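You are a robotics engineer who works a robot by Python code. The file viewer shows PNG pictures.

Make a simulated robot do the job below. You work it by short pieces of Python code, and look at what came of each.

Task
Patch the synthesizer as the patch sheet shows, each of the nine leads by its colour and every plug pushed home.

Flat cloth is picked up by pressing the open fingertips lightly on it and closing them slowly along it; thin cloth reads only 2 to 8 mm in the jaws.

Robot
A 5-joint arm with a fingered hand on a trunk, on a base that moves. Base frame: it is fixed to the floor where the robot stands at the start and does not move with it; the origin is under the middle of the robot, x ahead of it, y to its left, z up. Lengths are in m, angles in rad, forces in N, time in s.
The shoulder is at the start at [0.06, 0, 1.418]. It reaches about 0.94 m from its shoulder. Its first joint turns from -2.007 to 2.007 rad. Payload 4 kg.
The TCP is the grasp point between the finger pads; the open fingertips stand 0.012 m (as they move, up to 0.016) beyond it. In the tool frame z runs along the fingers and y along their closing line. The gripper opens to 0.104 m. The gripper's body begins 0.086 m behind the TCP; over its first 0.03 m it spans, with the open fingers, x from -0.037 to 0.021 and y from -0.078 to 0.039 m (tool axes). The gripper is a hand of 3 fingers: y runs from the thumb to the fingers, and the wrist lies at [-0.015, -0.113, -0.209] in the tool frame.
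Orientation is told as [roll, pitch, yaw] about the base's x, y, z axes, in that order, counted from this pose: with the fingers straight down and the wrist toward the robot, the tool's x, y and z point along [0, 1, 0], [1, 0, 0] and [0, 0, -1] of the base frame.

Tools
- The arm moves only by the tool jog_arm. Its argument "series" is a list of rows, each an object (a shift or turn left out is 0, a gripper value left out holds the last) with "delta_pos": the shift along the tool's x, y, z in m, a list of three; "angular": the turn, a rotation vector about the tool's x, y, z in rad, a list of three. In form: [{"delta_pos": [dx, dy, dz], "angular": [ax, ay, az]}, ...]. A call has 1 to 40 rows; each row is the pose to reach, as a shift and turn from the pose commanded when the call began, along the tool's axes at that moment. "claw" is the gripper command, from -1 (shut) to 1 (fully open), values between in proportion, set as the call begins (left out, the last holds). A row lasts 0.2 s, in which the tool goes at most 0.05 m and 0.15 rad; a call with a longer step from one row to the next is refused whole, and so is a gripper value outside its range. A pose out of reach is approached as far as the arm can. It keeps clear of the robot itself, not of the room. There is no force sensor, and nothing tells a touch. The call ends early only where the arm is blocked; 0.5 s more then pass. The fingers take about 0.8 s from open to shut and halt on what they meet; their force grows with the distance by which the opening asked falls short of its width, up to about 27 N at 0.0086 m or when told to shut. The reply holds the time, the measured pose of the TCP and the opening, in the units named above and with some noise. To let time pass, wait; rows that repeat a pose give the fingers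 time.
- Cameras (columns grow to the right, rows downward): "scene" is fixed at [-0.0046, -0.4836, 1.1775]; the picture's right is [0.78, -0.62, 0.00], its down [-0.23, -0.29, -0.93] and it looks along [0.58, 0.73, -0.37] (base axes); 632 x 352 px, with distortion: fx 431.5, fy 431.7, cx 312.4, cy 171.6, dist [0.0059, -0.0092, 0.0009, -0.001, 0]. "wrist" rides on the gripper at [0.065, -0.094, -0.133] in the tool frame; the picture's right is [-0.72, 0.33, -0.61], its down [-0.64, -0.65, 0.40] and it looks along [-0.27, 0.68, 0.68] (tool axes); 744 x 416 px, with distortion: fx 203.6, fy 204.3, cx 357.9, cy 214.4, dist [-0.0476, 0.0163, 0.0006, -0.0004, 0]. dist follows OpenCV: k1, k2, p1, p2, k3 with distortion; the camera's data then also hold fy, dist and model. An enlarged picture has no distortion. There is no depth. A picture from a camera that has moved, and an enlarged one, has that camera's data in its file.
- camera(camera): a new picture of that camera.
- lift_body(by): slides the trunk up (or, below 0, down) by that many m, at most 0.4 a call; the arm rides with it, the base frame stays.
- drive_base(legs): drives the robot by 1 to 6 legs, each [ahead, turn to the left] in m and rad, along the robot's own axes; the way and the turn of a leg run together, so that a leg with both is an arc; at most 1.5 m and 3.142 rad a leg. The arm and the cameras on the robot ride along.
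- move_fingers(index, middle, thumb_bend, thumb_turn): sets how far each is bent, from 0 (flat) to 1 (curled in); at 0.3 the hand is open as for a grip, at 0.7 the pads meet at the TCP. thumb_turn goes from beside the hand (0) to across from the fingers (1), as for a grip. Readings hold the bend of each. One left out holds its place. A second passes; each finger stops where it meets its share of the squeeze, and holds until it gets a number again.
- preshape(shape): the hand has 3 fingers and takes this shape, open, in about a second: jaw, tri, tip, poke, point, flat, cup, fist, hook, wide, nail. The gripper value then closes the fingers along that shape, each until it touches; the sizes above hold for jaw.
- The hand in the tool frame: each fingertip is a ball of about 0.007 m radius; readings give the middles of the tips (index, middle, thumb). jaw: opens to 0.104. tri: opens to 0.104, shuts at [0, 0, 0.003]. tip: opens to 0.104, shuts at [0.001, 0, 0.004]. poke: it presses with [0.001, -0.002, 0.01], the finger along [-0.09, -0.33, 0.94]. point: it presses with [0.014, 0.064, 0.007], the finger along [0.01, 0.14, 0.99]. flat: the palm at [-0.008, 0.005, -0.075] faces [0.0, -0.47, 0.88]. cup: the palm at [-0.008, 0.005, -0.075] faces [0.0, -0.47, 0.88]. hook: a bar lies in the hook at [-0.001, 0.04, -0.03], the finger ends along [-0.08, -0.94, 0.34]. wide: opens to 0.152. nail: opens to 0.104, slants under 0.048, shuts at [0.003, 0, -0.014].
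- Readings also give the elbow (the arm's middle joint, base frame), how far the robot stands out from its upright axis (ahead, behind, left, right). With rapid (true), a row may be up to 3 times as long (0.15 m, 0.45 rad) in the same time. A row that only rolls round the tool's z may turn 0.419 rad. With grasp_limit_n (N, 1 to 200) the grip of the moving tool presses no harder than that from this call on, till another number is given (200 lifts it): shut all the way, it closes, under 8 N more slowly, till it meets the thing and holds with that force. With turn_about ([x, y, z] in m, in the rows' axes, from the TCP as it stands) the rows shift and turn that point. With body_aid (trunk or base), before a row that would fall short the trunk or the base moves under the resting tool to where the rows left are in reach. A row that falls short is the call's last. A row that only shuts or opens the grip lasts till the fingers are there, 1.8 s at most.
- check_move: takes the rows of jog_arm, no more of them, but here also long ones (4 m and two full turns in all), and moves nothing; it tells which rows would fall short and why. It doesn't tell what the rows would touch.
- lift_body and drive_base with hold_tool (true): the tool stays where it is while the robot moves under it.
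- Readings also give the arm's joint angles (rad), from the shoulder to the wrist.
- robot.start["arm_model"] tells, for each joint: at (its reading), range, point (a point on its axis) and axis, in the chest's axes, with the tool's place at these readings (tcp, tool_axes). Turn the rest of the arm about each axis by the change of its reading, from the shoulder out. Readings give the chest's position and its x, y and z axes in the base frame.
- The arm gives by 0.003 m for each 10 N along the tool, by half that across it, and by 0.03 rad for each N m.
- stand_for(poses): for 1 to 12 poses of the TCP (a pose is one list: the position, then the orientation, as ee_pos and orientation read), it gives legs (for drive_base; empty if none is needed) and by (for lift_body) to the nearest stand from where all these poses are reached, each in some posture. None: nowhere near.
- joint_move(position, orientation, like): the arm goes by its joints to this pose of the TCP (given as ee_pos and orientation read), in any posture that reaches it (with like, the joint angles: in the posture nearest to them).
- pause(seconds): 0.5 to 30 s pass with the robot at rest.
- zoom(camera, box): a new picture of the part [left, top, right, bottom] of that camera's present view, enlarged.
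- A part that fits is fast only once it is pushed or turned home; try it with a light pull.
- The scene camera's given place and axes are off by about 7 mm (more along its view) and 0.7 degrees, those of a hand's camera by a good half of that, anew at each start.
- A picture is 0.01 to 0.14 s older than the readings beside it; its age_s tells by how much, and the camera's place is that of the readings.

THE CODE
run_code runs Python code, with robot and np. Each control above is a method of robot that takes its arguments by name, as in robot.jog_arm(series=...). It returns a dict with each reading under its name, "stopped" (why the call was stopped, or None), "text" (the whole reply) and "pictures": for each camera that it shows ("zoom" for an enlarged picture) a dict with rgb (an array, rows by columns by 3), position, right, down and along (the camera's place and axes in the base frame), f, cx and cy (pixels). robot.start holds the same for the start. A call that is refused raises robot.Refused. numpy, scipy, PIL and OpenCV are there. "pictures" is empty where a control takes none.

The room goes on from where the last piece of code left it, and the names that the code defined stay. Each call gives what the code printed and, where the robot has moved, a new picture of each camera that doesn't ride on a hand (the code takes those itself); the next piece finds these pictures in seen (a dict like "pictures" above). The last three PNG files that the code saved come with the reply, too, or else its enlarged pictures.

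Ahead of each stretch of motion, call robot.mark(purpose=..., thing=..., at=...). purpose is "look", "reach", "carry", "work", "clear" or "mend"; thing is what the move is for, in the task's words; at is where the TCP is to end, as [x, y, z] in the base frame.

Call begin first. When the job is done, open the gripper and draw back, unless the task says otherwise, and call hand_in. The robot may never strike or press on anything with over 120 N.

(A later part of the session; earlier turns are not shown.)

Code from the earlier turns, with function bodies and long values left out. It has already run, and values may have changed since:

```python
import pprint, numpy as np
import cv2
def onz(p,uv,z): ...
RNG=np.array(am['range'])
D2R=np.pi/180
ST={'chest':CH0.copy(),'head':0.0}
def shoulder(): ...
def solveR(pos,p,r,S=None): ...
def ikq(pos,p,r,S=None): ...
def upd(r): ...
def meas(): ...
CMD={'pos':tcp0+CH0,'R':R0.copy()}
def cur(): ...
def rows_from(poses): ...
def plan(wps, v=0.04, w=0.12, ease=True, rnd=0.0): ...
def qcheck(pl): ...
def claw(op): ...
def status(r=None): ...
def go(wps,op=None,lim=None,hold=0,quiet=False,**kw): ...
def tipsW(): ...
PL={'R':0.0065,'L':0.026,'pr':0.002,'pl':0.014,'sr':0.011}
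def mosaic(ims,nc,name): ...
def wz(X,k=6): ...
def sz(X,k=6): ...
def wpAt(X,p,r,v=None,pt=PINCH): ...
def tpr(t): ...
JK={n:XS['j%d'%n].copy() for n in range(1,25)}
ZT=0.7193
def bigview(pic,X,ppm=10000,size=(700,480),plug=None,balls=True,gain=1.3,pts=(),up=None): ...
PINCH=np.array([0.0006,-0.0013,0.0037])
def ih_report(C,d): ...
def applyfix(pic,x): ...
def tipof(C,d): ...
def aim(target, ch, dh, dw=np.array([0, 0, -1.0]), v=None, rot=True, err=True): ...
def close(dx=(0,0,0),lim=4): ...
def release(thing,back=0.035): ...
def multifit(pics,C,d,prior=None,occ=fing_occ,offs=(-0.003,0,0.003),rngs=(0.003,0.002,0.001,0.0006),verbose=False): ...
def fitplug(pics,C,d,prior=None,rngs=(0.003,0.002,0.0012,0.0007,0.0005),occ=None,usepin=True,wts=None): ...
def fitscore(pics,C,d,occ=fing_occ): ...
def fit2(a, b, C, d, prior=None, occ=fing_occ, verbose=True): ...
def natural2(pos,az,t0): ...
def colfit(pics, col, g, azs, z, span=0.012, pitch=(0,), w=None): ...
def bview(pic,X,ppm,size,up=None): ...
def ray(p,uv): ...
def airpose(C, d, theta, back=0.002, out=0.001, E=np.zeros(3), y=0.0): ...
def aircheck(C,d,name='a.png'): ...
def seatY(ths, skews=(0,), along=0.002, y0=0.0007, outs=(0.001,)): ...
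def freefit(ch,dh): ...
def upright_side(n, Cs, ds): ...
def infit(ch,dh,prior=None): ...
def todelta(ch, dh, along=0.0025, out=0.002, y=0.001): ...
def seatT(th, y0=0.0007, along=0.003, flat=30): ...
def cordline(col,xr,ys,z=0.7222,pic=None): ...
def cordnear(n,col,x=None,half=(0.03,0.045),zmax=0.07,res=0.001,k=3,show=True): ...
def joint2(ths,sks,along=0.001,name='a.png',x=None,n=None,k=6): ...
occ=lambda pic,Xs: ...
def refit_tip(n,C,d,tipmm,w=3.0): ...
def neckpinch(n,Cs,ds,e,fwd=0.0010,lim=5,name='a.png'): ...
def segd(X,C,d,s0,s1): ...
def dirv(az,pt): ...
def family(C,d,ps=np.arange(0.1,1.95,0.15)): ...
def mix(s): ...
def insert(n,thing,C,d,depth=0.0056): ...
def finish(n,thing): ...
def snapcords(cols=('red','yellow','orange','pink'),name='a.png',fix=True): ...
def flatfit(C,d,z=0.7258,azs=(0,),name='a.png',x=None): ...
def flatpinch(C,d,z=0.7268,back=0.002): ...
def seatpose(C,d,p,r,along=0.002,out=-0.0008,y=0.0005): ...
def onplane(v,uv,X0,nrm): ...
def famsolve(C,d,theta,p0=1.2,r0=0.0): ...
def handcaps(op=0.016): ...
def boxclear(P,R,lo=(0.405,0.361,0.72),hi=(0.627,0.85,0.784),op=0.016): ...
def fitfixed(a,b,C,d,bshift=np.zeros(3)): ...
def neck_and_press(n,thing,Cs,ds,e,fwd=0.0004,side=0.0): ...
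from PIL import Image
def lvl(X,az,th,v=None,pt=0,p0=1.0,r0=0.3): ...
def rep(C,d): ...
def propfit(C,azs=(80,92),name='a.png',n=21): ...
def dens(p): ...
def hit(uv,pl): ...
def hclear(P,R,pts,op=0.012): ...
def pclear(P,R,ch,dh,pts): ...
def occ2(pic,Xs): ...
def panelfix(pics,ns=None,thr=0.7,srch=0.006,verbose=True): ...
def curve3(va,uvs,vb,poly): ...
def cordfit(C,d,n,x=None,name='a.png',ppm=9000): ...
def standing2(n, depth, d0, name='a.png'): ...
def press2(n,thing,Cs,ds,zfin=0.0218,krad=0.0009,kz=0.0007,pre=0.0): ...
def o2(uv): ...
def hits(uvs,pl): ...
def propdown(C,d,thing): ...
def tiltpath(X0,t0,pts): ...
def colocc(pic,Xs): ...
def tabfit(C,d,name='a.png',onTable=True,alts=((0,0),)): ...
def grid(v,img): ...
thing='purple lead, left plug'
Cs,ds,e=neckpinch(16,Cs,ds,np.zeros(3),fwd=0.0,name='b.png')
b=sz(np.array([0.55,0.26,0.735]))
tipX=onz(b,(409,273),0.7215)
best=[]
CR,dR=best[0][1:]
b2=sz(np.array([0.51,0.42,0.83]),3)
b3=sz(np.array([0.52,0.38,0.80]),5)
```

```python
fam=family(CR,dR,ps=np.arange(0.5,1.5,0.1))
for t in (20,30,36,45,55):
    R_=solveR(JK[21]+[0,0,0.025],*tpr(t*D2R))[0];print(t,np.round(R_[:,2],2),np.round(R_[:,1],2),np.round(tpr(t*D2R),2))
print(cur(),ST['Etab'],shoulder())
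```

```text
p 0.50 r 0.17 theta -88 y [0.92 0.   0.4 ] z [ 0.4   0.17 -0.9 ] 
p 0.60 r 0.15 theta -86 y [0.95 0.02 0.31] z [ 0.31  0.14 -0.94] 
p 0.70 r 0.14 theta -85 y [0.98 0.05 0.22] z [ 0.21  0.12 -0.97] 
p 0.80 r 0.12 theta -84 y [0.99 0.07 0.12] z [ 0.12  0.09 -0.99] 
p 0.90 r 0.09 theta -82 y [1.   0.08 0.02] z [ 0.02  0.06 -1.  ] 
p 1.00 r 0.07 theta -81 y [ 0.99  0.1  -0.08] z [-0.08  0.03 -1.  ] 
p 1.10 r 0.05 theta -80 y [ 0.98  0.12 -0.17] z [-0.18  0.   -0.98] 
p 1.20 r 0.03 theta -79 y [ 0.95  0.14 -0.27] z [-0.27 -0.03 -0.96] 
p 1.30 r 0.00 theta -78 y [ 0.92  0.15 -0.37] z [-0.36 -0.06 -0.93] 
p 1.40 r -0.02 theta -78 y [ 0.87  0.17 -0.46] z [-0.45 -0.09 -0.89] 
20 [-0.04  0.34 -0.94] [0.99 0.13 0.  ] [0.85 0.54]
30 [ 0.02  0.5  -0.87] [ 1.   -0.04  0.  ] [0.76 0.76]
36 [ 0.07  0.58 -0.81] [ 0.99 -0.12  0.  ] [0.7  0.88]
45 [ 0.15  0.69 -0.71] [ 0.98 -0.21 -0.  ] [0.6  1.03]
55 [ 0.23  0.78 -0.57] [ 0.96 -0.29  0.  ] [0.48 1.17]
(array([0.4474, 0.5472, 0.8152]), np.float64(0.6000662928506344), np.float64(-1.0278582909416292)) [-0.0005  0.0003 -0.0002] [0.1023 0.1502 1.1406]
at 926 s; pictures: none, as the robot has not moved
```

```python
r=release(thing,0.022)
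P_,p_,r_=cur();print(P_)
thing='purple lead, right plug'
tR=natural2(CR,np.arctan2(dR[1],dR[0]),0.1);print(tR/D2R,tpr(tR))
Xh=CR-0.002*dR+[0,0,0.020]
X0=CMD['pos']+CMD['R']@PINCH
W=tiltpath(X0,-45,[((0.417,0.540,0.90),-45,0.03),((0.417,0.50,0.945),-38,0.04),((0.46,0.37,0.94),-15,0.05),((0.535,0.255,0.84),tR/D2R,0.05),(Xh+[0,0,0.025],tR/D2R,0.035),(Xh,tR/D2R,0.015)])
robot.mark(purpose='reach',thing=thing,at=[float(v) for v in wpAt(CR,*tpr(tR))[0]])
r=go(W,w=0.12,rnd=0.8,hold=1)
ST['occcols']=()
C,d,ch,dh=tabfit(CR,dR,alts=((0,0),(4,0),(-4,0)))
```

```text
[0.4319 0.5459 0.8428]
3.0560816428087465 (np.float64(0.9230808040482542), np.float64(0.0896317554226327))
t 932.7 stopped None open 0.021 bend [0.61, 0.93, 0.62, 1.0] chest [0.0423, 0.1528, 1.1406]
 cmd [0.5503 0.2428 0.7519] meas [0.5496 0.2434 0.7531] err mm [-0.7207  0.6095  1.1877] rot mrad [-3.7262  3.4485  3.2564] ee-meas [0.2122 0.8057 0.5098]
 tips [[0.0008, 0.0174, 0.0041], [-0.0092, -0.0022, -0.0469], [0.0, -0.0188, 0.0031]]
1.37 [0.5475 0.2385 0.7299] az -76.2 pitch -18.2 neck end [0.5422 0.2604 0.7373] tip [0.5535 0.2144 0.7217]
1.37 [0.5476 0.2386 0.7299] az -76.2 pitch -18.1 neck end [0.5422 0.2605 0.7372] tip [0.5535 0.2144 0.7217]
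1.37 [0.5475 0.2385 0.7299] az -76.2 pitch -18.2 neck end [0.5421 0.2603 0.7373] tip [0.5535 0.2143 0.7217]
in hand: theta -74.6 skew 8.0 along 10.5 out 15.5 y -2.4
at 933 s; pictures: scene, a.png
```

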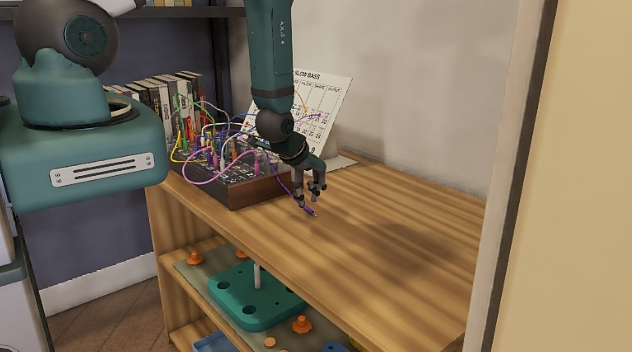

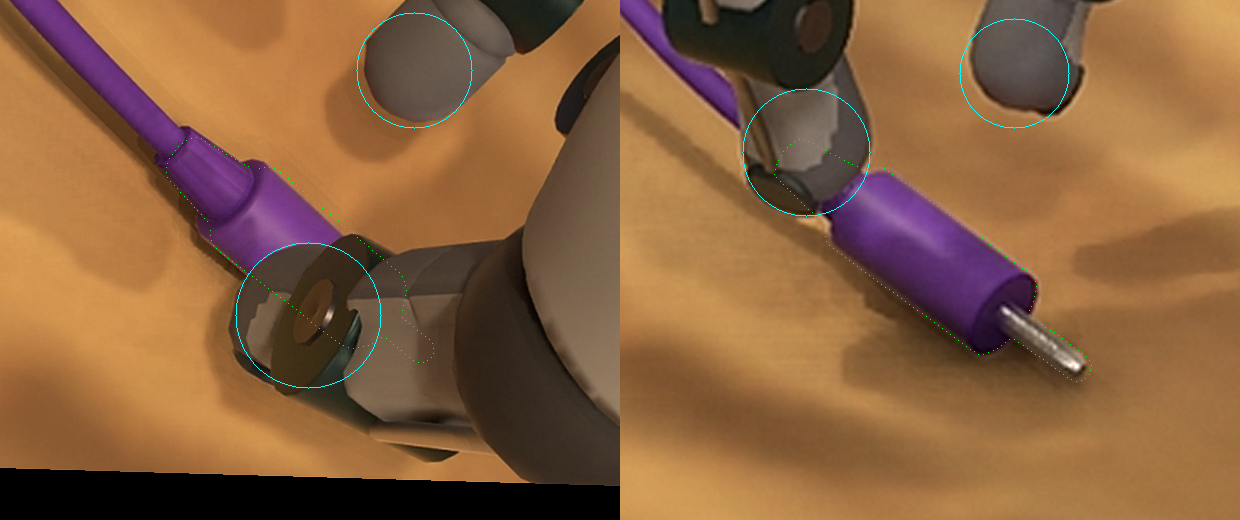

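```python
P,R=meas();xs=np.r_[ST['P']-P,0,0,0]
a=applyfix(wz(C,6),xs);b=sz(C,6)
X,dd,Cs_,ds_=fit2(a,b,C,d)
X,dd,Cs_,ds_=fit2(a,b,X,dd)
rep(X,dd);ih_report(X,dd)
mosaic([bigview(p,X,8000,(620,520),plug=(c_,d_)) for p,c_,d_ in zip((a,b),Cs_,ds_)]+[bigview(p,X,8000,(620,520),plug=(X,dd)) for p in (a,b)],2,'a.png')
```

```text
view score 0.87 [0.5472 0.2412 0.7286] az -72.0 pitch -28.7
view score 0.81 [0.548  0.2382 0.7296] az -84.6 pitch -11.2
joined [0.5488 0.2406 0.7278] miss [1. 1.] az -80.3 pitch -16.2 tip [0.5531 0.2158 0.7205]
view score 0.93 [0.5482 0.2406 0.7271] az -74.0 pitch -25.8
view score 0.82 [0.5497 0.2404 0.7283] az -84.5 pitch -11.4
joined [0.5488 0.2404 0.7279] miss [0.9 0.9] az -80.6 pitch -15.6 tip [0.5529 0.2155 0.7208]
[0.5488 0.2404 0.7279] az -80.6 pitch -15.6 neck end [0.5451 0.2629 0.7343] tip [0.5529 0.2155 0.7208]
in hand: theta -77.3 skew 3.8 along 8.8 out 18.4 y -0.1
at 933 s; pictures: a.png
```

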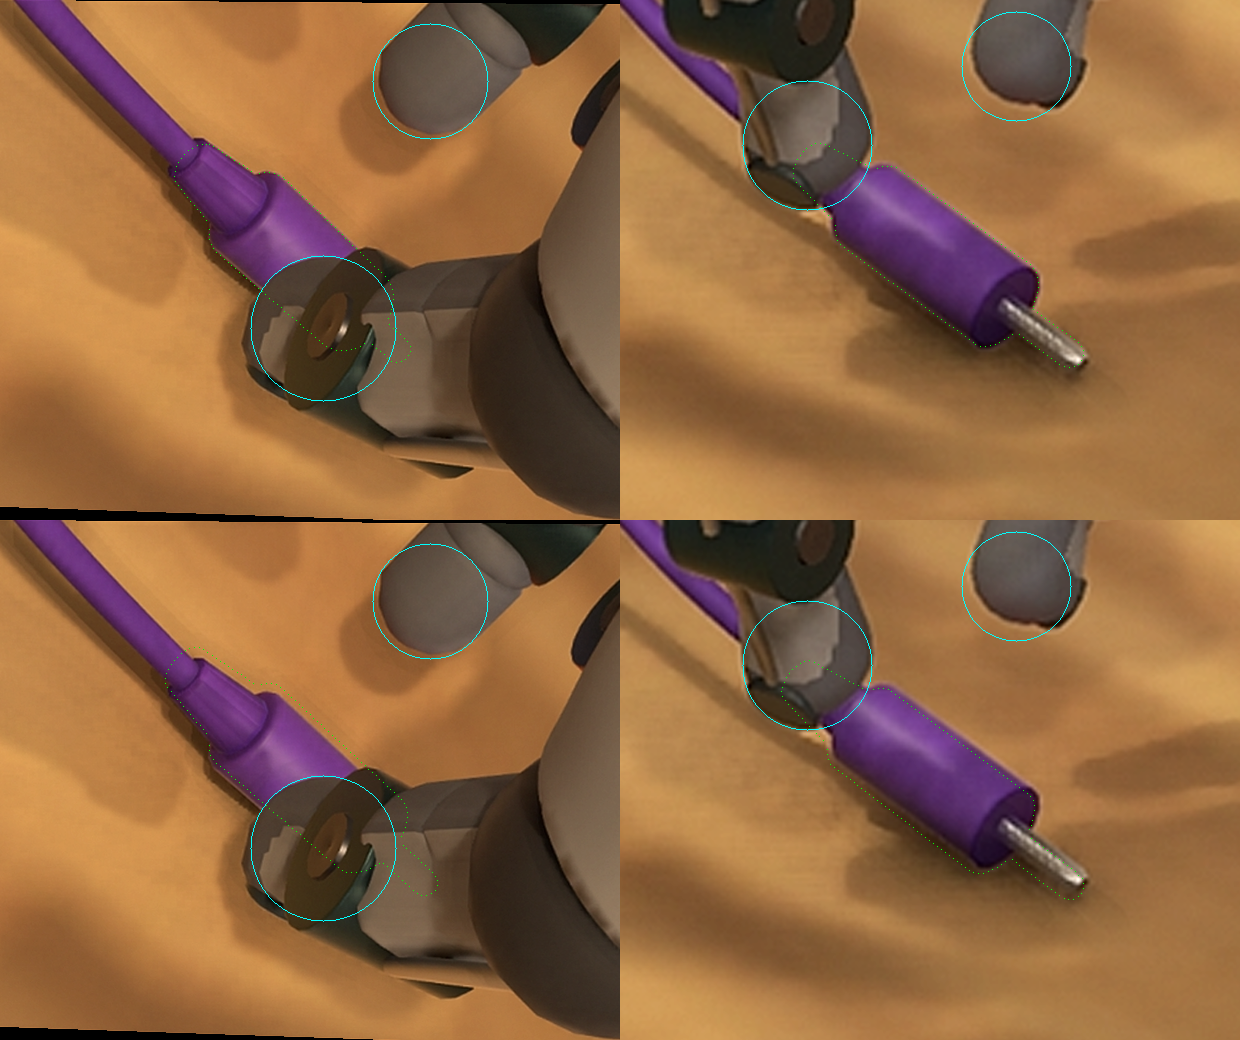

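```python
C,d=X,dirv(-81.5,-14)
t_=natural2(C,np.arctan2(d[1],d[0]),0.1);print(t_/D2R)
w_=seatpose(C,d,*tpr(t_),along=0.002,out=-0.0003,y=0.0002)
print(w_[0],(w_[0]+solveR(*w_)[0]@PINCH))
r=go([(w_[0]+[0,0,0.007],w_[1],w_[2],0.012),w_+(0.006,)],quiet=True)
r=close(lim=2)
C,d,ch,dh=tabfit(C,d,alts=((0,0),(4,0),(-4,0)))
```

```text
0.7234557541294458
planned theta -76.5 skew -0.1
[0.5505 0.2415 0.732 ] [0.5491 0.2419 0.7283]
t 935.4 stopped None open 0.0061 bend [0.65, 0.95, 0.68, 1.0] chest [0.0423, 0.1527, 1.1406]
 cmd [0.5505 0.2415 0.732 ] meas [0.551  0.2422 0.7333] err mm [0.5171 0.7208 1.2362] rot mrad [-1.8988  2.6403 -0.8477] ee-meas [-0.545   0.0055 -0.3568]
 tips [[0.0011, 0.0116, 0.0042], [-0.0089, -0.0039, -0.0487], [-0.0006, -0.0119, 0.0032]]
1.34 [0.5498 0.2389 0.7294] az -74.9 pitch -17.5 neck end [0.5439 0.2608 0.7365] tip [0.5563 0.2148 0.7215]
1.35 [0.5498 0.2389 0.7294] az -74.9 pitch -17.5 neck end [0.5439 0.2608 0.7365] tip [0.5563 0.2148 0.7215]
1.33 [0.5498 0.2389 0.7294] az -74.8 pitch -17.6 neck end [0.5438 0.2607 0.7365] tip [0.5563 0.2148 0.7215]
in hand: theta -73.0 skew 6.3 along 3.0 out -2.3 y 0.0
at 935 s; pictures: scene, a.png
```

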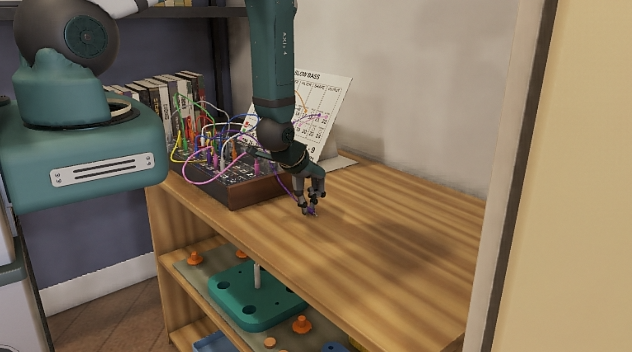

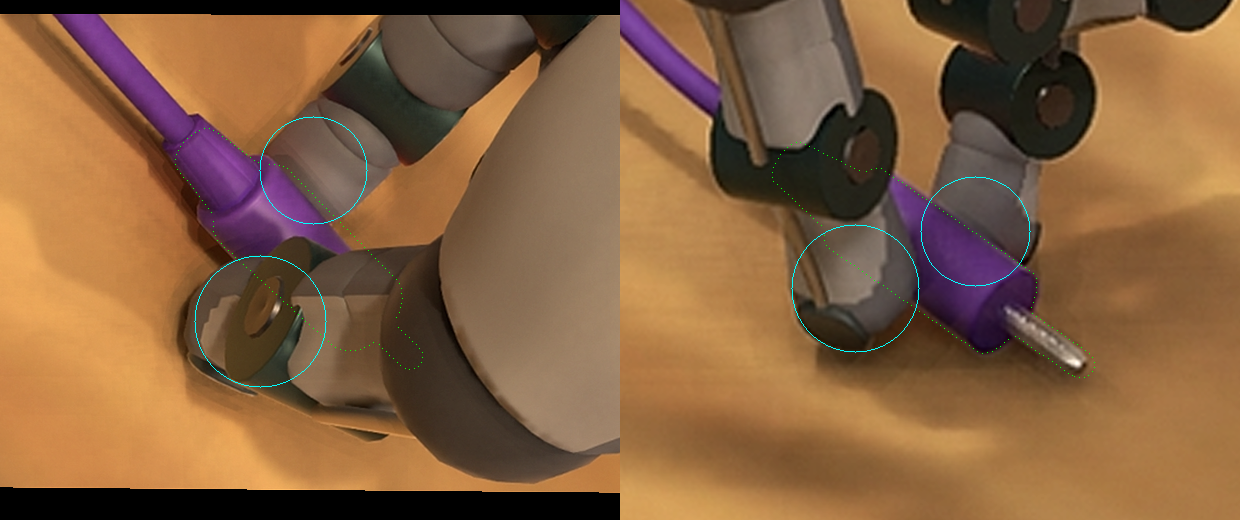

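```python
P,R=meas();xs=np.r_[ST['P']-P,0,0,0]
a=applyfix(wz(C,6),xs);b=sz(C,6)
X,dd,Cs_,ds_=fit2(a,b,np.array([0.5495,0.2405,0.7279]),dirv(-82,-13))
rep(X,dd);ch,dh=ih_report(X,dd)
for Tt,dw in (((0.535,0.305,0.7212),dirv(-75,-52)),((0.535,0.305,0.7212),dirv(-80,-55)),((0.535,0.295,0.7212),dirv(-75,-50))):
    w_=aim(np.array(Tt),ch,dh,dw=dw);R_=solveR(*w_)[0]
    print(np.round(w_[0],4),np.round(w_[1:],2),'y',np.round(R_[:,1],2),'z',np.round(R_[:,2],2),'d',np.round(R_@dh,2),boxclear(w_[0],R_),qcheck([(w_[0],R_,w_[1],w_[2])]))
    Cc=np.array(Tt)-dw*0.0262
    for th in (-35,-40):
        p1,r1=famsolve(Cc,dw,th*D2R,0.9,0.0);R1=solveR(Cc,p1,r1)[0];print('   ',th,round(p1,2),round(r1,2),'y',np.round(R1[:,1],2),'z',np.round(R1[:,2],2),np.round(R1.T@dw,2),boxclear(Cc-R1@PINCH,R1))
```

```text
view score 0.84 [0.5498 0.2418 0.7275] az -70.3 pitch -27.6
view score 0.88 [0.551  0.2397 0.7283] az -84.2 pitch -10.3
joined [0.5514 0.2412 0.7269] miss [0.9 0.9] az -79.6 pitch -15.8 tip [0.5559 0.2164 0.7197]
[0.5514 0.2412 0.7269] az -79.6 pitch -15.8 neck end [0.5473 0.2636 0.7333] tip [0.5559 0.2164 0.7197]
in hand: theta -74.8 skew 1.9 along 1.9 out 0.7 y 2.2
[0.5279 0.3183 0.7456] [0.32 0.75] y [ 0.88 -0.3   0.36] z [ 0.47  0.58 -0.67] d [ 0.16 -0.59 -0.79] [27.7 34.4 35.7 48.9 37.  46.6 57.8 60.5 58.5] []
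    -35 1.05 -0.08 y [ 0.91  0.41 -0.12] z [-0.09 -0.09 -0.99] [-0.57 -0.    0.82] [38.4 34.9 36.6 34.8 22.3  7.9  2.8 34.1 22.9]
    -40 0.95 0.06 y [ 0.96  0.29 -0.02] z [-0.03  0.03 -1.  ] [-0.64 -0.    0.77] [36.8 34.9 36.7 37.4 26.6 16.5 13.9 39.4 32.4]
[0.5296 0.3174 0.7465] [0.36 0.81] y [ 0.89 -0.33  0.3 ] z [ 0.45  0.59 -0.67] d [ 0.1  -0.56 -0.82] [27.9 34.9 36.1 49.5 38.3 48.5 60.6 61.8 59.8] []
    -35 1.03 0.02 y [ 0.94  0.32 -0.11] z [-0.1  -0.03 -0.99] [-0.57 -0.    0.82] [38.  35.2 37.  36.9 25.9 14.1 10.5 38.  29.6]
    -40 0.95 0.15 y [ 0.98  0.21 -0.03] z [-0.04  0.08 -1.  ] [-0.64  0.    0.77] [36.4 35.2 37.1 39.1 30.  22.2 20.4 42.8 38.3]
[0.5276 0.3091 0.7451] [0.32 0.72] y [ 0.87 -0.29  0.39] z [ 0.48  0.55 -0.68] d [ 0.17 -0.62 -0.77] [37.1 43.3 44.6 57.1 46.2 55.3 65.8 69.  67. ] []
    -35 1.09 -0.15 y [ 0.88  0.44 -0.16] z [-0.11 -0.14 -0.98] [-0.57 -0.    0.82] [47.4 43.9 45.5 42.3 30.2 14.4  7.4 41.3 28.9]
    -40 0.98 0.0 y [ 0.95  0.32 -0.05] z [-0.05 -0.02 -1.  ] [-0.64 -0.    0.77] [46.5 43.9 45.8 45.1 34.7 23.2 19.7 46.9 38.8]
at 935 s; pictures: 4687_zoom.png, 4688_zoom.png
```

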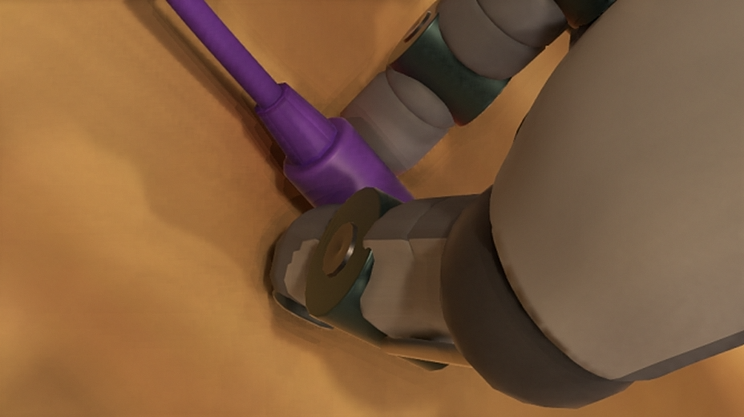

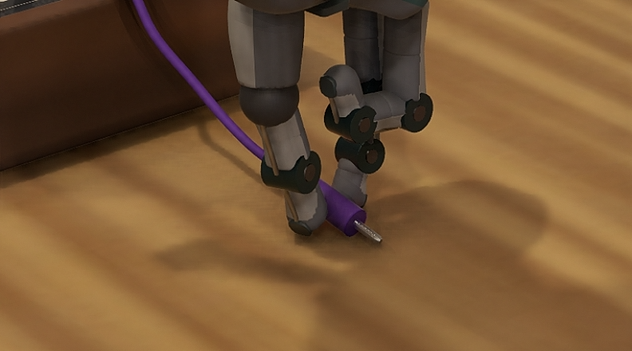

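```python
dh=np.array([np.sin(-77*D2R),0.01,np.cos(-77*D2R)]);dh/=np.linalg.norm(dh);ch=PINCH+0.002*dh+np.array([0,0.0008,0])-0.0003*np.array([0.22,0,0.97])
Tt=np.array([0.535,0.301,0.7212]);dw=dirv(-80,-55)
T0=ST['P']+ST['R']@tipof(ch,dh);print(T0)
W=[aim(T0+[0,0.003,0.010],ch,dh,dw=dirv(-81,-17),v=0.01),aim((T0+Tt)/2+[0,0,0.014],ch,dh,dw=dirv(-80,-38),v=0.025),aim(Tt+[0,-0.003,0.006],ch,dh,dw=dw,v=0.02),aim(Tt,ch,dh,dw=dw,v=0.005)]
robot.mark(purpose='carry',thing=thing+', stood on its pin for a steeper grip',at=[float(v) for v in W[-1][0]])
r=go(W,w=0.1,rnd=0.6,hold=1,op=0,lim=3)
C=ST['P']*0+Tt-dw*0.0262
C,d,ch2,dh2=tabfit(C,dw,alts=((0,0),(6,0),(-6,0),(0,6),(0,-6)),onTable=False)
```

```text
[0.554  0.2154 0.7217]
t 939.1 stopped None open 0.0035 bend [0.65, 0.97, 0.69, 1.0] chest [0.0424, 0.1527, 1.1406]
 cmd [0.5312 0.3138 0.7465] meas [0.5312 0.3132 0.7477] err mm [ 0.009  -0.5854  1.1973] rot mrad [ 2.487   0.8827 -3.7509] ee-meas [-1.5002  1.3799 -0.7752]
 tips [[0.0011, 0.0108, 0.0048], [-0.009, -0.0029, -0.0527], [0.0001, -0.0118, 0.0035]]
1.29 [0.5326 0.3159 0.7428] az -74.2 pitch -56.6 neck end [0.529  0.3285 0.7626] tip [0.5365 0.3021 0.7209]
1.29 [0.5326 0.3159 0.7428] az -74.0 pitch -56.7 neck end [0.529  0.3284 0.7626] tip [0.5366 0.3021 0.7209]
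1.29 [0.5326 0.3159 0.7428] az -74.2 pitch -56.6 neck end [0.529  0.3285 0.7626] tip [0.5365 0.302  0.7209]
1.29 [0.5326 0.3159 0.7428] az -74.1 pitch -56.7 neck end [0.529  0.3285 0.7626] tip [0.5365 0.3021 0.7209]
1.29 [0.5326 0.3159 0.7428] az -74.2 pitch -56.6 neck end [0.529  0.3285 0.7626] tip [0.5365 0.3021 0.7209]
in hand: theta -73.8 skew 2.2 along 1.6 out 0.4 y 0.9
at 939 s; pictures: scene, a.png
```

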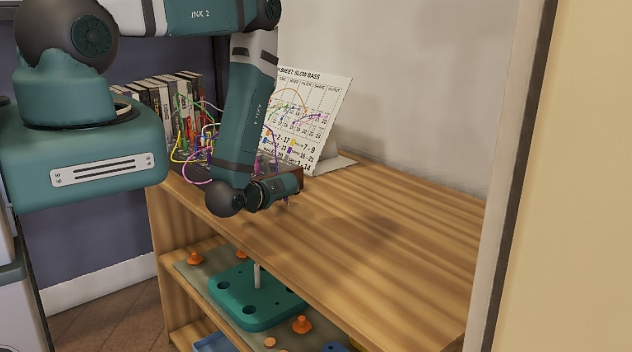

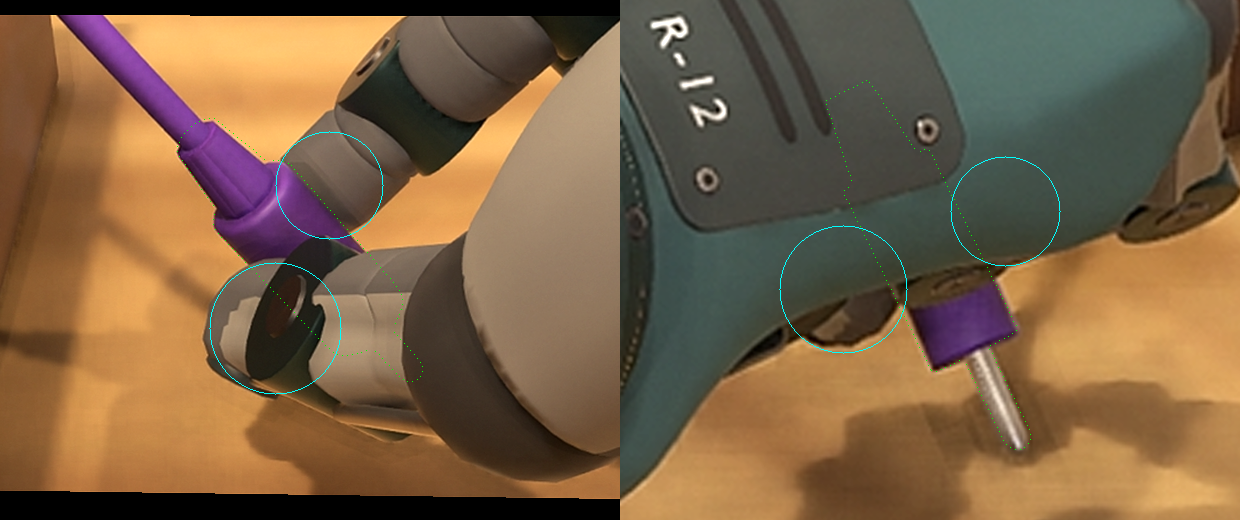

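```python
W=[];p1,r1=cur()[1:]
for th,al in ((-68,0.002),(-60,0.002),(-52,0.0025),(-45,0.003),(-39,0.0035)):
    p1,r1=famsolve(C,d,th*D2R,p1,r1);w_=seatpose(C,d,p1,r1,along=al,out=-0.0005,y=0.0005);W.append(w_);print(np.round(w_[0],4),round(p1,2),round(r1,2),boxclear(w_[0],solveR(*w_)[0],op=0.018).min())
robot.mark(purpose='reach',thing=thing+', steeper grip',at=[float(v) for v in W[-1][0]])
pl=plan(W,v=0.01,w=0.11);assert not qcheck(pl)
ps=[(CMD['pos'],CMD['R'])]*2+[(a_[0],a_[1]) for a_ in pl]+[(pl[-1][0],pl[-1][1])]
r=robot.jog_arm(series=rows_from(ps),claw=claw(0.018),grasp_limit_n=3);upd(r);CMD['pos'],CMD['R']=ps[-1][0].copy(),ps[-1][1].copy();status(r)
C,d,ch2,dh2=tabfit(C,d,alts=((0,0),(8,0),(-8,0),(0,8),(0,-8),(0,16)),onTable=True)
```

```text
planned theta -68.0 skew 0.2
[0.5321 0.3148 0.747 ] 0.38 0.72 31.0
planned theta -60.1 skew 0.2
[0.5324 0.3152 0.7474] 0.51 0.59 32.7
planned theta -52.1 skew 0.2
[0.5328 0.3159 0.7482] 0.65 0.45 34.5
planned theta -45.1 skew 0.2
[0.5331 0.3167 0.7488] 0.77 0.3 32.9
planned theta -39.1 skew 0.1
[0.5333 0.3175 0.7493] 0.87 0.16 23.3
t 942.5 stopped None open 0.0184 bend [0.62, 0.93, 0.63, 1.0] chest [0.0423, 0.1528, 1.1406]
 cmd [0.5333 0.3175 0.7493] meas [0.5338 0.3187 0.7516] err mm [0.5397 1.1627 2.2775] rot mrad [ 0.1527 -5.2248  2.7484] ee-meas [-1.125  -0.1531 -0.8959]
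 tips [[-0.0006, 0.0162, 0.0037], [-0.0086, -0.0041, -0.0477], [-0.0002, -0.0165, 0.0022]]
1.06 [0.5285 0.3178 0.744 ] az -50.1 pitch -61.4 neck end [0.5212 0.3265 0.7648] tip [0.5365 0.3082 0.721 ]
1.04 [0.5285 0.318  0.7442] az -49.3 pitch -61.2 neck end [0.521  0.3267 0.765 ] tip [0.5367 0.3084 0.7212]
0.88 [0.5336 0.3179 0.7392] az -114.6 pitch -42.6 neck end [0.5409 0.3338 0.7552] tip [0.5256 0.3004 0.7215]
1.05 [0.5285 0.3182 0.7445] az -44.5 pitch -61.3 neck end [0.5204 0.3262 0.7652] tip [0.5375 0.3094 0.7215]
1.0 [0.532  0.3151 0.7369] az -122.1 pitch -36.4 neck end [0.5421 0.3313 0.751 ] tip [0.5208 0.2973 0.7214]
0.71 [0.5302 0.3145 0.7409] az -78.9 pitch -48.8 neck end [0.5272 0.3298 0.7587] tip [0.5335 0.2975 0.7212]
in hand: theta -31.1 skew 10.1 along 1.1 out 0.4 y -3.7
at 943 s; pictures: scene, a.png
```

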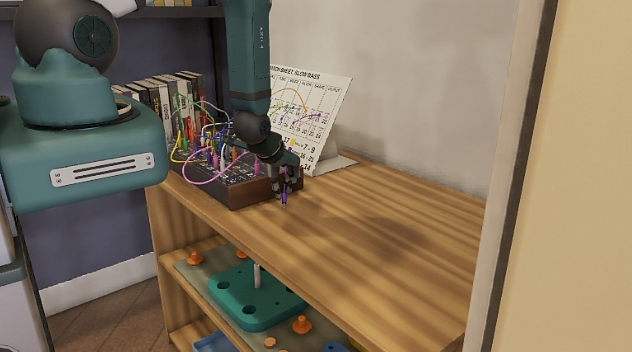

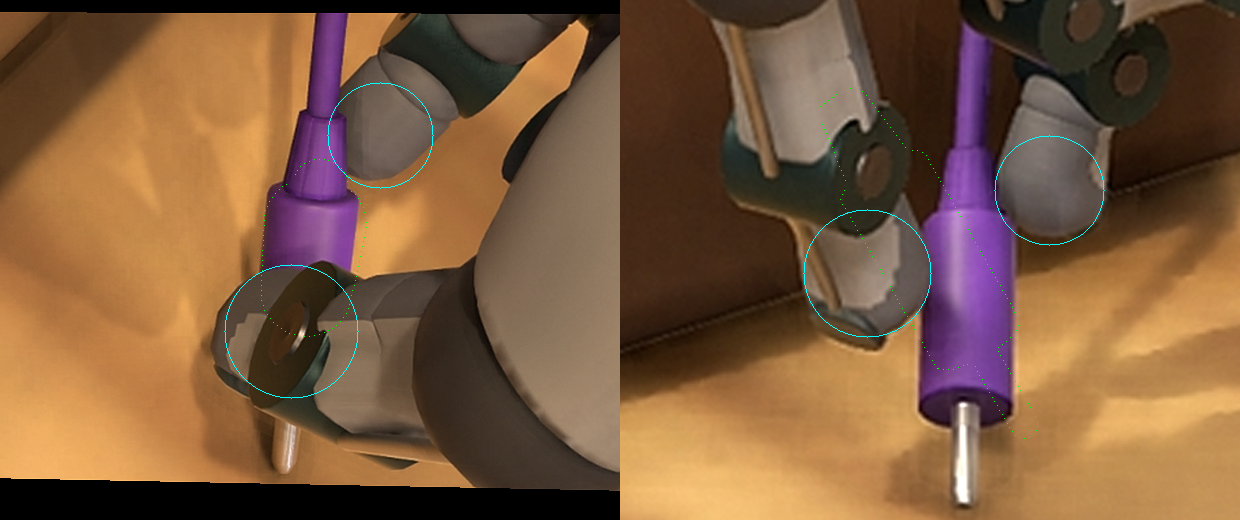

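```python
P,R=meas();xs=np.r_[ST['P']-P,0,0,0]
Cg=np.array([0.532,0.312,0.737])
a=applyfix(wz(Cg,6),xs);b=sz(Cg,6)
res=[]
for az in (-120,-128):
  for pt in (-25,-33,-41):
    d0=dirv(az,pt);T0=np.array([0.5165,0.2925,0.7212]);C0=T0-d0*0.0262
    C1,d1=multifit([a,b],C0,d0,prior=lambda C,d:[(tipof(C,d)[2]-0.7212)*3e3],offs=(0,),rngs=(0.004,0.003,0.002,0.001,0.0006));res.append((fitscore([a],C1,d1)+fitscore([b],C1,d1),C1,d1));print(round(res[-1][0],2),end=' ');rep(C1,d1)
s,C,d=max(res,key=lambda t:t[0]);ih_report(C,d)
X,dd,Cs_,ds_=fit2(a,b,C,d)
b3=sz(np.array([0.52,0.40,0.82]),3)
mosaic([bigview(p,C,8000,(620,520),plug=(C,d)) for p in (a,b)]+[cv2.resize(b3['rgb'],(620,520)),cv2.resize(robot.camera(camera='wrist')['pictures']['wrist']['rgb'],(620,520))],2,'a.png')
```

```text
1.3 [0.5312 0.3141 0.7363] az -125.7 pitch -33.1 neck end [0.5428 0.3303 0.7492] tip [0.5184 0.2963 0.722 ]
1.3 [0.5313 0.3142 0.7362] az -125.9 pitch -33.2 neck end [0.5429 0.3303 0.7492] tip [0.5185 0.2965 0.7219]
1.29 [0.5314 0.3143 0.7362] az -125.9 pitch -33.3 neck end [0.543  0.3303 0.7492] tip [0.5185 0.2965 0.7218]
1.3 [0.5313 0.3142 0.7363] az -125.7 pitch -33.3 neck end [0.5428 0.3303 0.7493] tip [0.5185 0.2964 0.7219]
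1.29 [0.5314 0.3143 0.7362] az -125.9 pitch -33.4 neck end [0.543  0.3303 0.7492] tip [0.5185 0.2966 0.7218]
1.01 [0.529  0.3109 0.7386] az -126.3 pitch -41.4 neck end [0.5395 0.3252 0.7543] tip [0.5174 0.295  0.7213]
in hand: theta -53.5 skew -40.2 along 8.8 out 4.0 y 3.7
view score 0.69 [0.531  0.3146 0.7358] az -122.7 pitch -42.2
view score 0.82 [0.5314 0.3143 0.7364] az -126.2 pitch -34.1
joined [0.5312 0.3146 0.736 ] miss [0.4 0.4] az -126.4 pitch -38.6 tip [0.5191 0.2981 0.7197]
at 943 s; pictures: a.png
```

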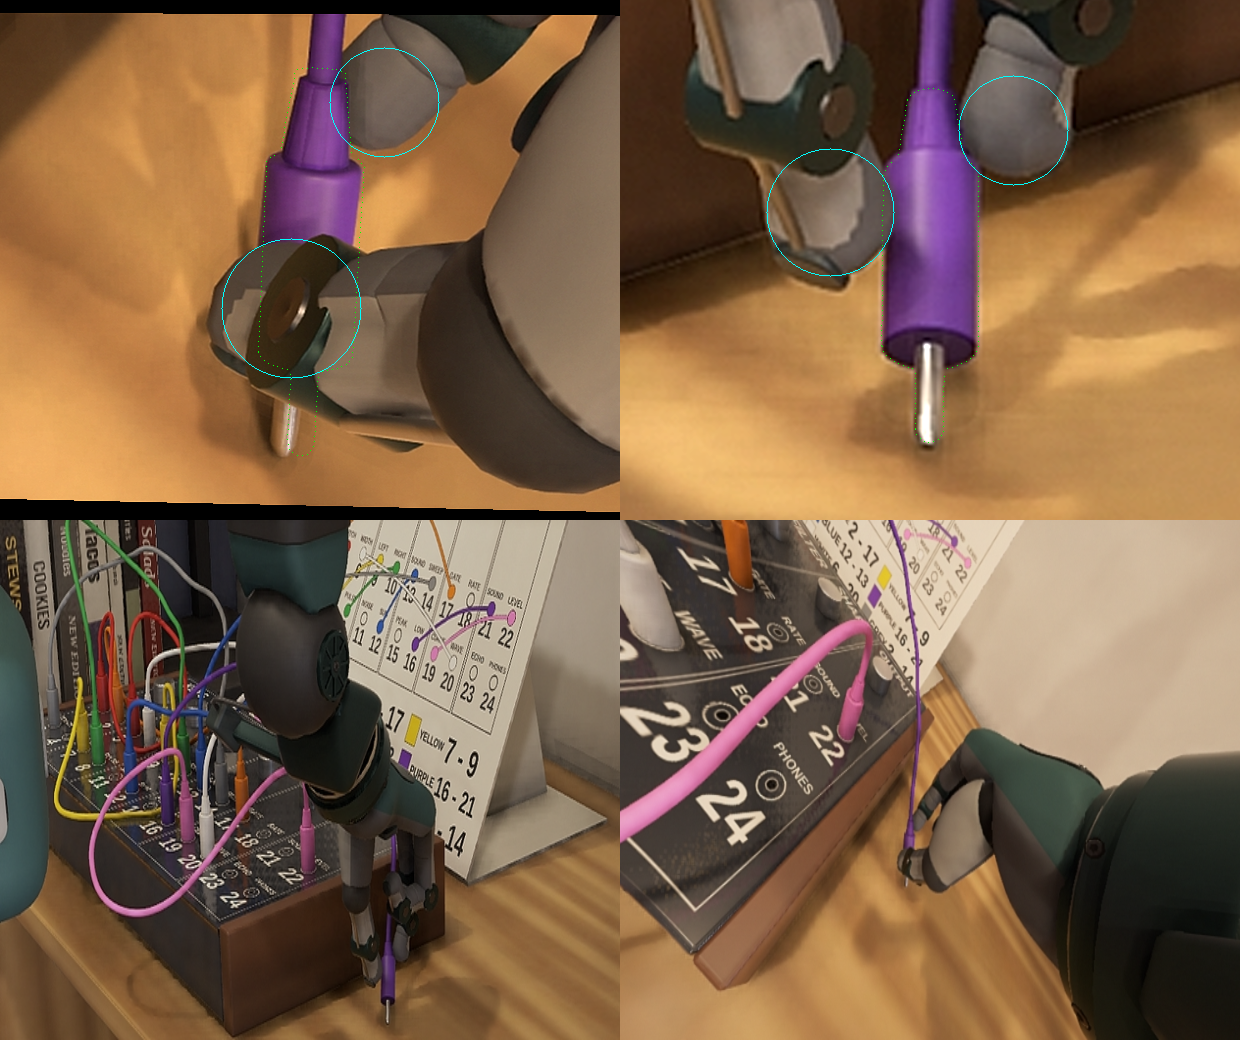

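```python
C=np.array([0.5312,0.3146,0.7365]);d=dirv(-126,-37.5)
print(RNG)
for th in (-25,-30,-35,-40,-45,-50,-55,-60,-70):
    p1,r1=famsolve(C,d,th*D2R,1.3,0.3);Xg=C-0.006*d;w_=wpAt(Xg,p1,r1);R1=solveR(*w_)[0]
    zmin=min(min((w_[0]+R1@a_)[2],(w_[0]+R1@b_)[2])-rad for a_,b_,rad in handcaps(0.016))
    q=ikq(*w_)
    print(th,round(p1,2),round(r1,2),'y',np.round(R1[:,1],2),'z',np.round(R1[:,2],2),np.round(R1.T@d,2),'box',boxclear(w_[0],R1).min(),'table %.1f'%((zmin-0.72)*1e3),qcheck([(w_[0],R1,p1,r1)]),np.round(q,2) if q is not None else None)
def pinkclear(P,R,op=0.0125):
    out=[]
    zs=np.linspace(0,0.0364,20);rs=np.where(zs<0.0254,0.006,0.0035)
    for a_,b_,rad in handcaps(op):
        X=P+(a_+np.outer(np.linspace(0,1,12),b_-a_))@R.T-JK[22]
        h=np.linalg.norm(X[:,:2],axis=1)
        out.append(np.min(np.hypot(np.maximum(h[:,None]-rs[None],0),X[:,2:3]-zs[None]))-rad)
    return np.round(np.array(out)*1e3,1)
for t in (30,36,42,48,54,60):
    print(t,[ (hh,pinkclear(*(lambda w_:(w_[0],solveR(*w_)[0]))(wpAt(JK[21]+[0,0,hh*1e-3],*tpr(t*D2R)))).min()) for hh in (25,28,31,40)])
tw=tipsW();print(tw)
l_=np.cross([0,0,1],d);l_/=np.linalg.norm(l_);n_=np.cross(d,l_);print(l_,n_)
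print([(np.round(np.array([(t-C)@d,(t-C)@l_,(t-C)@n_])*1e3,1)) for t in tw])
```

```text
[[-1.9548  1.9548]
 [-0.3142  2.7053]
 [ 0.      0.    ]
 [ 0.0349  2.5656]
 [ 0.      0.    ]
 [-2.0071  2.0071]
 [-3.002   3.002 ]]
-25 1.77 -0.05 y [ 0.61  0.26 -0.75] z [-0.69 -0.28 -0.67] [-0.42 -0.    0.91] box -9.3 table 1.1 [] [-0.39  1.15  0.    1.42  0.    0.76 -0.05]
-30 1.71 0.08 y [ 0.69  0.17 -0.71] z [-0.68 -0.19 -0.71] [-0.5  -0.    0.87] box 1.7 table 1.7 [] [-0.38  1.11  0.    1.5   0.    0.67  0.08]
-35 1.64 0.2 y [ 0.75  0.08 -0.66] z [-0.65 -0.09 -0.75] [-0.57 -0.    0.82] box 12.5 table 2.4 [] [-0.37  1.07  0.    1.59  0.    0.56  0.2 ]
-40 1.58 0.32 y [ 0.8  -0.   -0.61] z [-0.61 -0.   -0.8 ] [-0.64 -0.    0.77] box 23.0 table 3.2 [] [-0.36  1.03  0.    1.67  0.    0.45  0.32]
-45 1.5 0.42 y [ 0.83 -0.08 -0.55] z [-0.55  0.08 -0.83] [-0.71 -0.    0.71] box 30.2 table 4.1 [] [-0.35  1.    0.    1.75  0.    0.32  0.42]
-50 1.43 0.52 y [ 0.85 -0.15 -0.5 ] z [-0.48  0.16 -0.86] [-0.76 -0.    0.64] box 30.5 table 4.9 [] [-0.35  0.97  0.    1.83  0.    0.2   0.52]
-55 1.35 0.6 y [ 0.87 -0.21 -0.45] z [-0.4   0.23 -0.89] [-0.82 -0.    0.57] box 30.8 table 5.7 [] [-0.34  0.95  0.    1.91  0.    0.07  0.6 ]
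-60 1.28 0.69 y [ 0.88 -0.26 -0.4 ] z [-0.32  0.3  -0.9 ] [-0.87 -0.    0.5 ] box 30.2 table 6.5 [] [-0.34  0.94  0.    1.98  0.   -0.07  0.69]
-70 1.12 0.83 y [ 0.89 -0.35 -0.31] z [-0.14  0.42 -0.9 ] [-0.94 -0.    0.34] box 28.9 table 8.0 [] [-0.33  0.94  0.    2.09  0.   -0.35  0.83]
30 [(25, np.float64(6.5)), (28, np.float64(9.3)), (31, np.float64(12.2)), (40, np.float64(20.9))]
36 [(25, np.float64(2.8)), (28, np.float64(5.7)), (31, np.float64(8.6)), (40, np.float64(17.6))]
42 [(25, np.float64(-0.6)), (28, np.float64(2.3)), (31, np.float64(5.3)), (40, np.float64(14.3))]
48 [(25, np.float64(-3.9)), (28, np.float64(-1.0)), (31, np.float64(2.0)), (40, np.float64(11.0))]
54 [(25, np.float64(-7.5)), (28, np.float64(-4.5)), (31, np.float64(-1.5)), (40, np.float64(7.5))]
60 [(25, np.float64(-10.0)), (28, np.float64(-8.1)), (31, np.float64(-5.2)), (40, np.float64(3.7))]
[array([0.5491, 0.3213, 0.7468]), array([0.5292, 0.3038, 0.7959]), array([0.517 , 0.3149, 0.7465])]
[ 0.809  -0.5878  0.    ] [-0.3578 -0.4925  0.7934]
[array([-19. ,  10.6,  -1.6]), array([-28.3,   4.7,  53.2]), array([  0.3, -11.6,  12.8])]
at 943 s; pictures: none, as the robot has not moved
```

```python
p1,r1=famsolve(C,d,-39*D2R,1.5,0.3)
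wf=seatpose(C,d,p1,r1,along=0.006,out=-0.0005,y=0.0)
P_,p_,r_=cur();ft=np.array(ST['r']['fingertips']);Ec=ST['P']-CMD['pos']
Xs0=P_+CMD['R']@PINCH;Xs1=wf[0]+solveR(*wf)[0]@PINCH
def plugdist(X):
    s=(X-C)@d;rr=np.linalg.norm(X-C-s*d)
    db=np.hypot(max(rr-0.006,0),max(abs(s)-0.0127,0));dn=max(rr-0.0035,0) if s<0 else 1
    return min(db,dn)
W=[]
for s in (0.2,0.4,0.6,0.8,1.0):
    Xp=Xs0+(Xs1-Xs0)*s+l_*0.0012*np.sin(np.pi*s)
    w_=wpAt(Xp,p_+(p1-p_)*s,r_+(r1-r_)*s);R_=solveR(*w_)[0];W.append(w_)
    ti,tt=w_[0]+Ec+R_@ft[0],w_[0]+Ec+R_@ft[2]
    zmin=min(min((w_[0]+R_@a_)[2],(w_[0]+R_@b_)[2])-rad for a_,b_,rad in handcaps(0.017))
    print(s,np.round(np.array([(ti-C)@d,(ti-C)@l_,(ti-C)@n_])*1e3,1),'%.1f'%((plugdist(ti)-0.007)*1e3),np.round(np.array([(tt-C)@d,(tt-C)@l_,(tt-C)@n_])*1e3,1),'%.1f'%((plugdist(tt)-0.008)*1e3),'table %.1f'%((zmin-0.72)*1e3),boxclear(w_[0],R_,op=0.017).min())
```

```text
planned theta -38.9 skew -0.3
0.2 [-16.4  10.8  -4.1] -0.4 [ -0.8 -11.9  13.7] 4.1 table 15.3 23.0
0.4 [-13.9  11.6  -6.7] 0.5 [ -2.2 -11.   13.9] 3.7 table 11.7 22.8
0.6 [-11.3  11.8  -9. ] 1.8 [ -3.8 -10.4  13.9] 3.4 table 8.3 22.0
0.8 [ -8.5  11.3 -11.1] 2.8 [ -5.4 -10.   13.6] 2.9 table 5.0 21.0
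1.0 [ -5.7  10.4 -12.8] 3.5 [-7.1 -9.7 13. ] 2.2 table 1.9 21.3
at 943 s; pictures: none, as the robot has not moved
```

```python
W=[(w_[0]-d*0.0007*(i+1)/5,w_[1],w_[2]) for i,w_ in enumerate(W)]
robot.mark(purpose='reach',thing=thing+', steeper grip',at=[float(v) for v in W[-1][0]])
r=go(W,v=0.006,w=0.1,hold=1,rnd=0.6)
P,R=meas();xs=np.r_[CMD['pos']+ST['Etab']-P,0,0,0];xs[:3]=0.5*xs[:3]+0.5*np.array([-0.0005,0,-0.0015]);ST['P'],ST['R']=P+xs[:3],R
a=applyfix(wz(C,6),xs);b=sz(C,6)
res=[]
for da,dp in ((0,0),(-8,0),(8,0),(0,6),(-8,6)):
    d0=dirv(-126+da,-37.5+dp);C0=tipof(C,d)-d0*0.0262
    C1,d1=multifit([a,b],C0,d0,prior=lambda C,d:[(tipof(C,d)[2]-0.7212)*3e3],offs=(0,),rngs=(0.004,0.003,0.002,0.001,0.0006));res.append((fitscore([a],C1,d1)+fitscore([b],C1,d1),C1,d1));print(round(res[-1][0],2),end=' ');rep(C1,d1)
s,C1,d1=max(res,key=lambda t:t[0]);ih_report(C1,d1)
X,dd,Cs_,ds_=fit2(a,b,C1,d1);ih_report(X,dd)
mosaic([bigview(p,C1,8000,(620,520),plug=(C1,d1)) for p in (a,b)],2,'a.png')
```

```text
t 944.8 stopped None open 0.0184 bend [0.62, 0.93, 0.63, 1.0] chest [0.0423, 0.1528, 1.1406]
 cmd [0.5369 0.3186 0.7429] meas [0.5363 0.3186 0.7444] err mm [-0.5871 -0.0331  1.5568] rot mrad [0.2923 1.7643 0.1564] ee-meas [-1.1244  0.6914 -1.122 ]
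 tips [[-0.0006, 0.0162, 0.0037], [-0.0086, -0.0041, -0.0477], [-0.0002, -0.0165, 0.0022]]
1.7 [0.5308 0.3135 0.7365] az -130.9 pitch -35.1 neck end [0.5435 0.3282 0.7501] tip [0.5167 0.2973 0.7214]
1.7 [0.5308 0.3135 0.7365] az -130.9 pitch -35.1 neck end [0.5435 0.3282 0.7501] tip [0.5167 0.2973 0.7214]
1.7 [0.5308 0.3135 0.7365] az -130.9 pitch -35.1 neck end [0.5435 0.3282 0.7501] tip [0.5167 0.2973 0.7214]
1.7 [0.5308 0.3135 0.7365] az -130.9 pitch -35.1 neck end [0.5435 0.3282 0.7501] tip [0.5167 0.2973 0.7214]
1.7 [0.5308 0.3135 0.7365] az -130.9 pitch -35.1 neck end [0.5435 0.3282 0.7501] tip [0.5167 0.2973 0.7214]
in hand: theta -37.2 skew -4.4 along 7.1 out -1.7 y 1.5
view score 0.97 [0.5317 0.3143 0.736 ] az -127.7 pitch -44.1
view score 0.88 [0.5308 0.3136 0.7364] az -130.9 pitch -34.4
joined [0.5315 0.3143 0.736 ] miss [0.2 0.2] az -131.2 pitch -37.9 tip [0.5179 0.2988 0.7199]
in hand: theta -35.3 skew -2.3 along 6.5 out -1.3 y 2.1
at 945 s; pictures: scene, a.png
```

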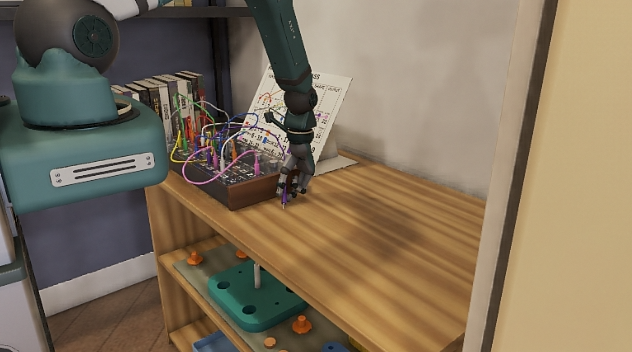

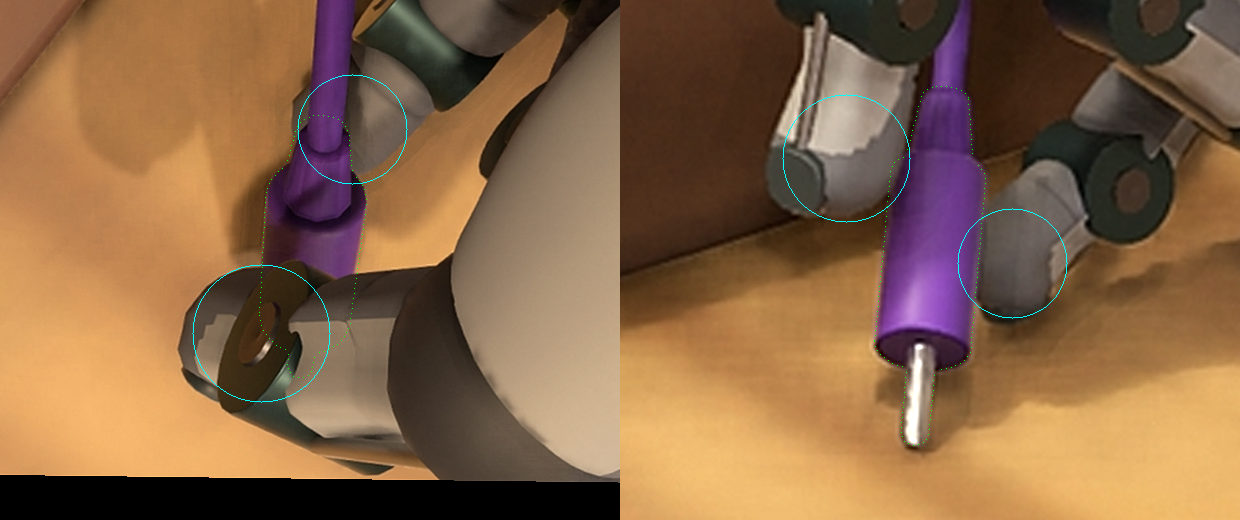

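```python
r=close(dx=d1*0.0008+ST['R'][:,1]*0.0004,lim=2)
C,d,ch,dh=tabfit(C1,d1,alts=((0,0),(6,0),(-6,0),(0,-5)),onTable=False)
```

```text
t 945.9 stopped None open 0.008 bend [0.66, 0.95, 0.66, 1.0] chest [0.0423, 0.1528, 1.1406]
 cmd [0.5368 0.3182 0.7422] meas [0.5355 0.3184 0.7439] err mm [-1.2639  0.2902  1.7299] rot mrad [-0.6563  2.4496  2.9016] ee-meas [-0.2333  1.0567 -0.7886]
 tips [[0.0014, 0.0108, 0.0036], [-0.0092, -0.0033, -0.0496], [-0.0004, -0.0127, 0.0035]]
1.57 [0.5297 0.3129 0.7372] az -130.7 pitch -35.1 neck end [0.5423 0.3276 0.7508] tip [0.5157 0.2966 0.7221]
1.57 [0.5297 0.3128 0.7372] az -130.7 pitch -35.0 neck end [0.5423 0.3276 0.7507] tip [0.5157 0.2966 0.7222]
1.57 [0.5297 0.3129 0.7372] az -130.7 pitch -35.1 neck end [0.5423 0.3276 0.7508] tip [0.5157 0.2966 0.7221]
1.57 [0.5297 0.3129 0.7372] az -130.7 pitch -35.1 neck end [0.5423 0.3276 0.7508] tip [0.5157 0.2966 0.7221]
in hand: theta -37.2 skew -4.4 along 6.9 out -2.3 y 0.1
at 946 s; pictures: scene, a.png
```

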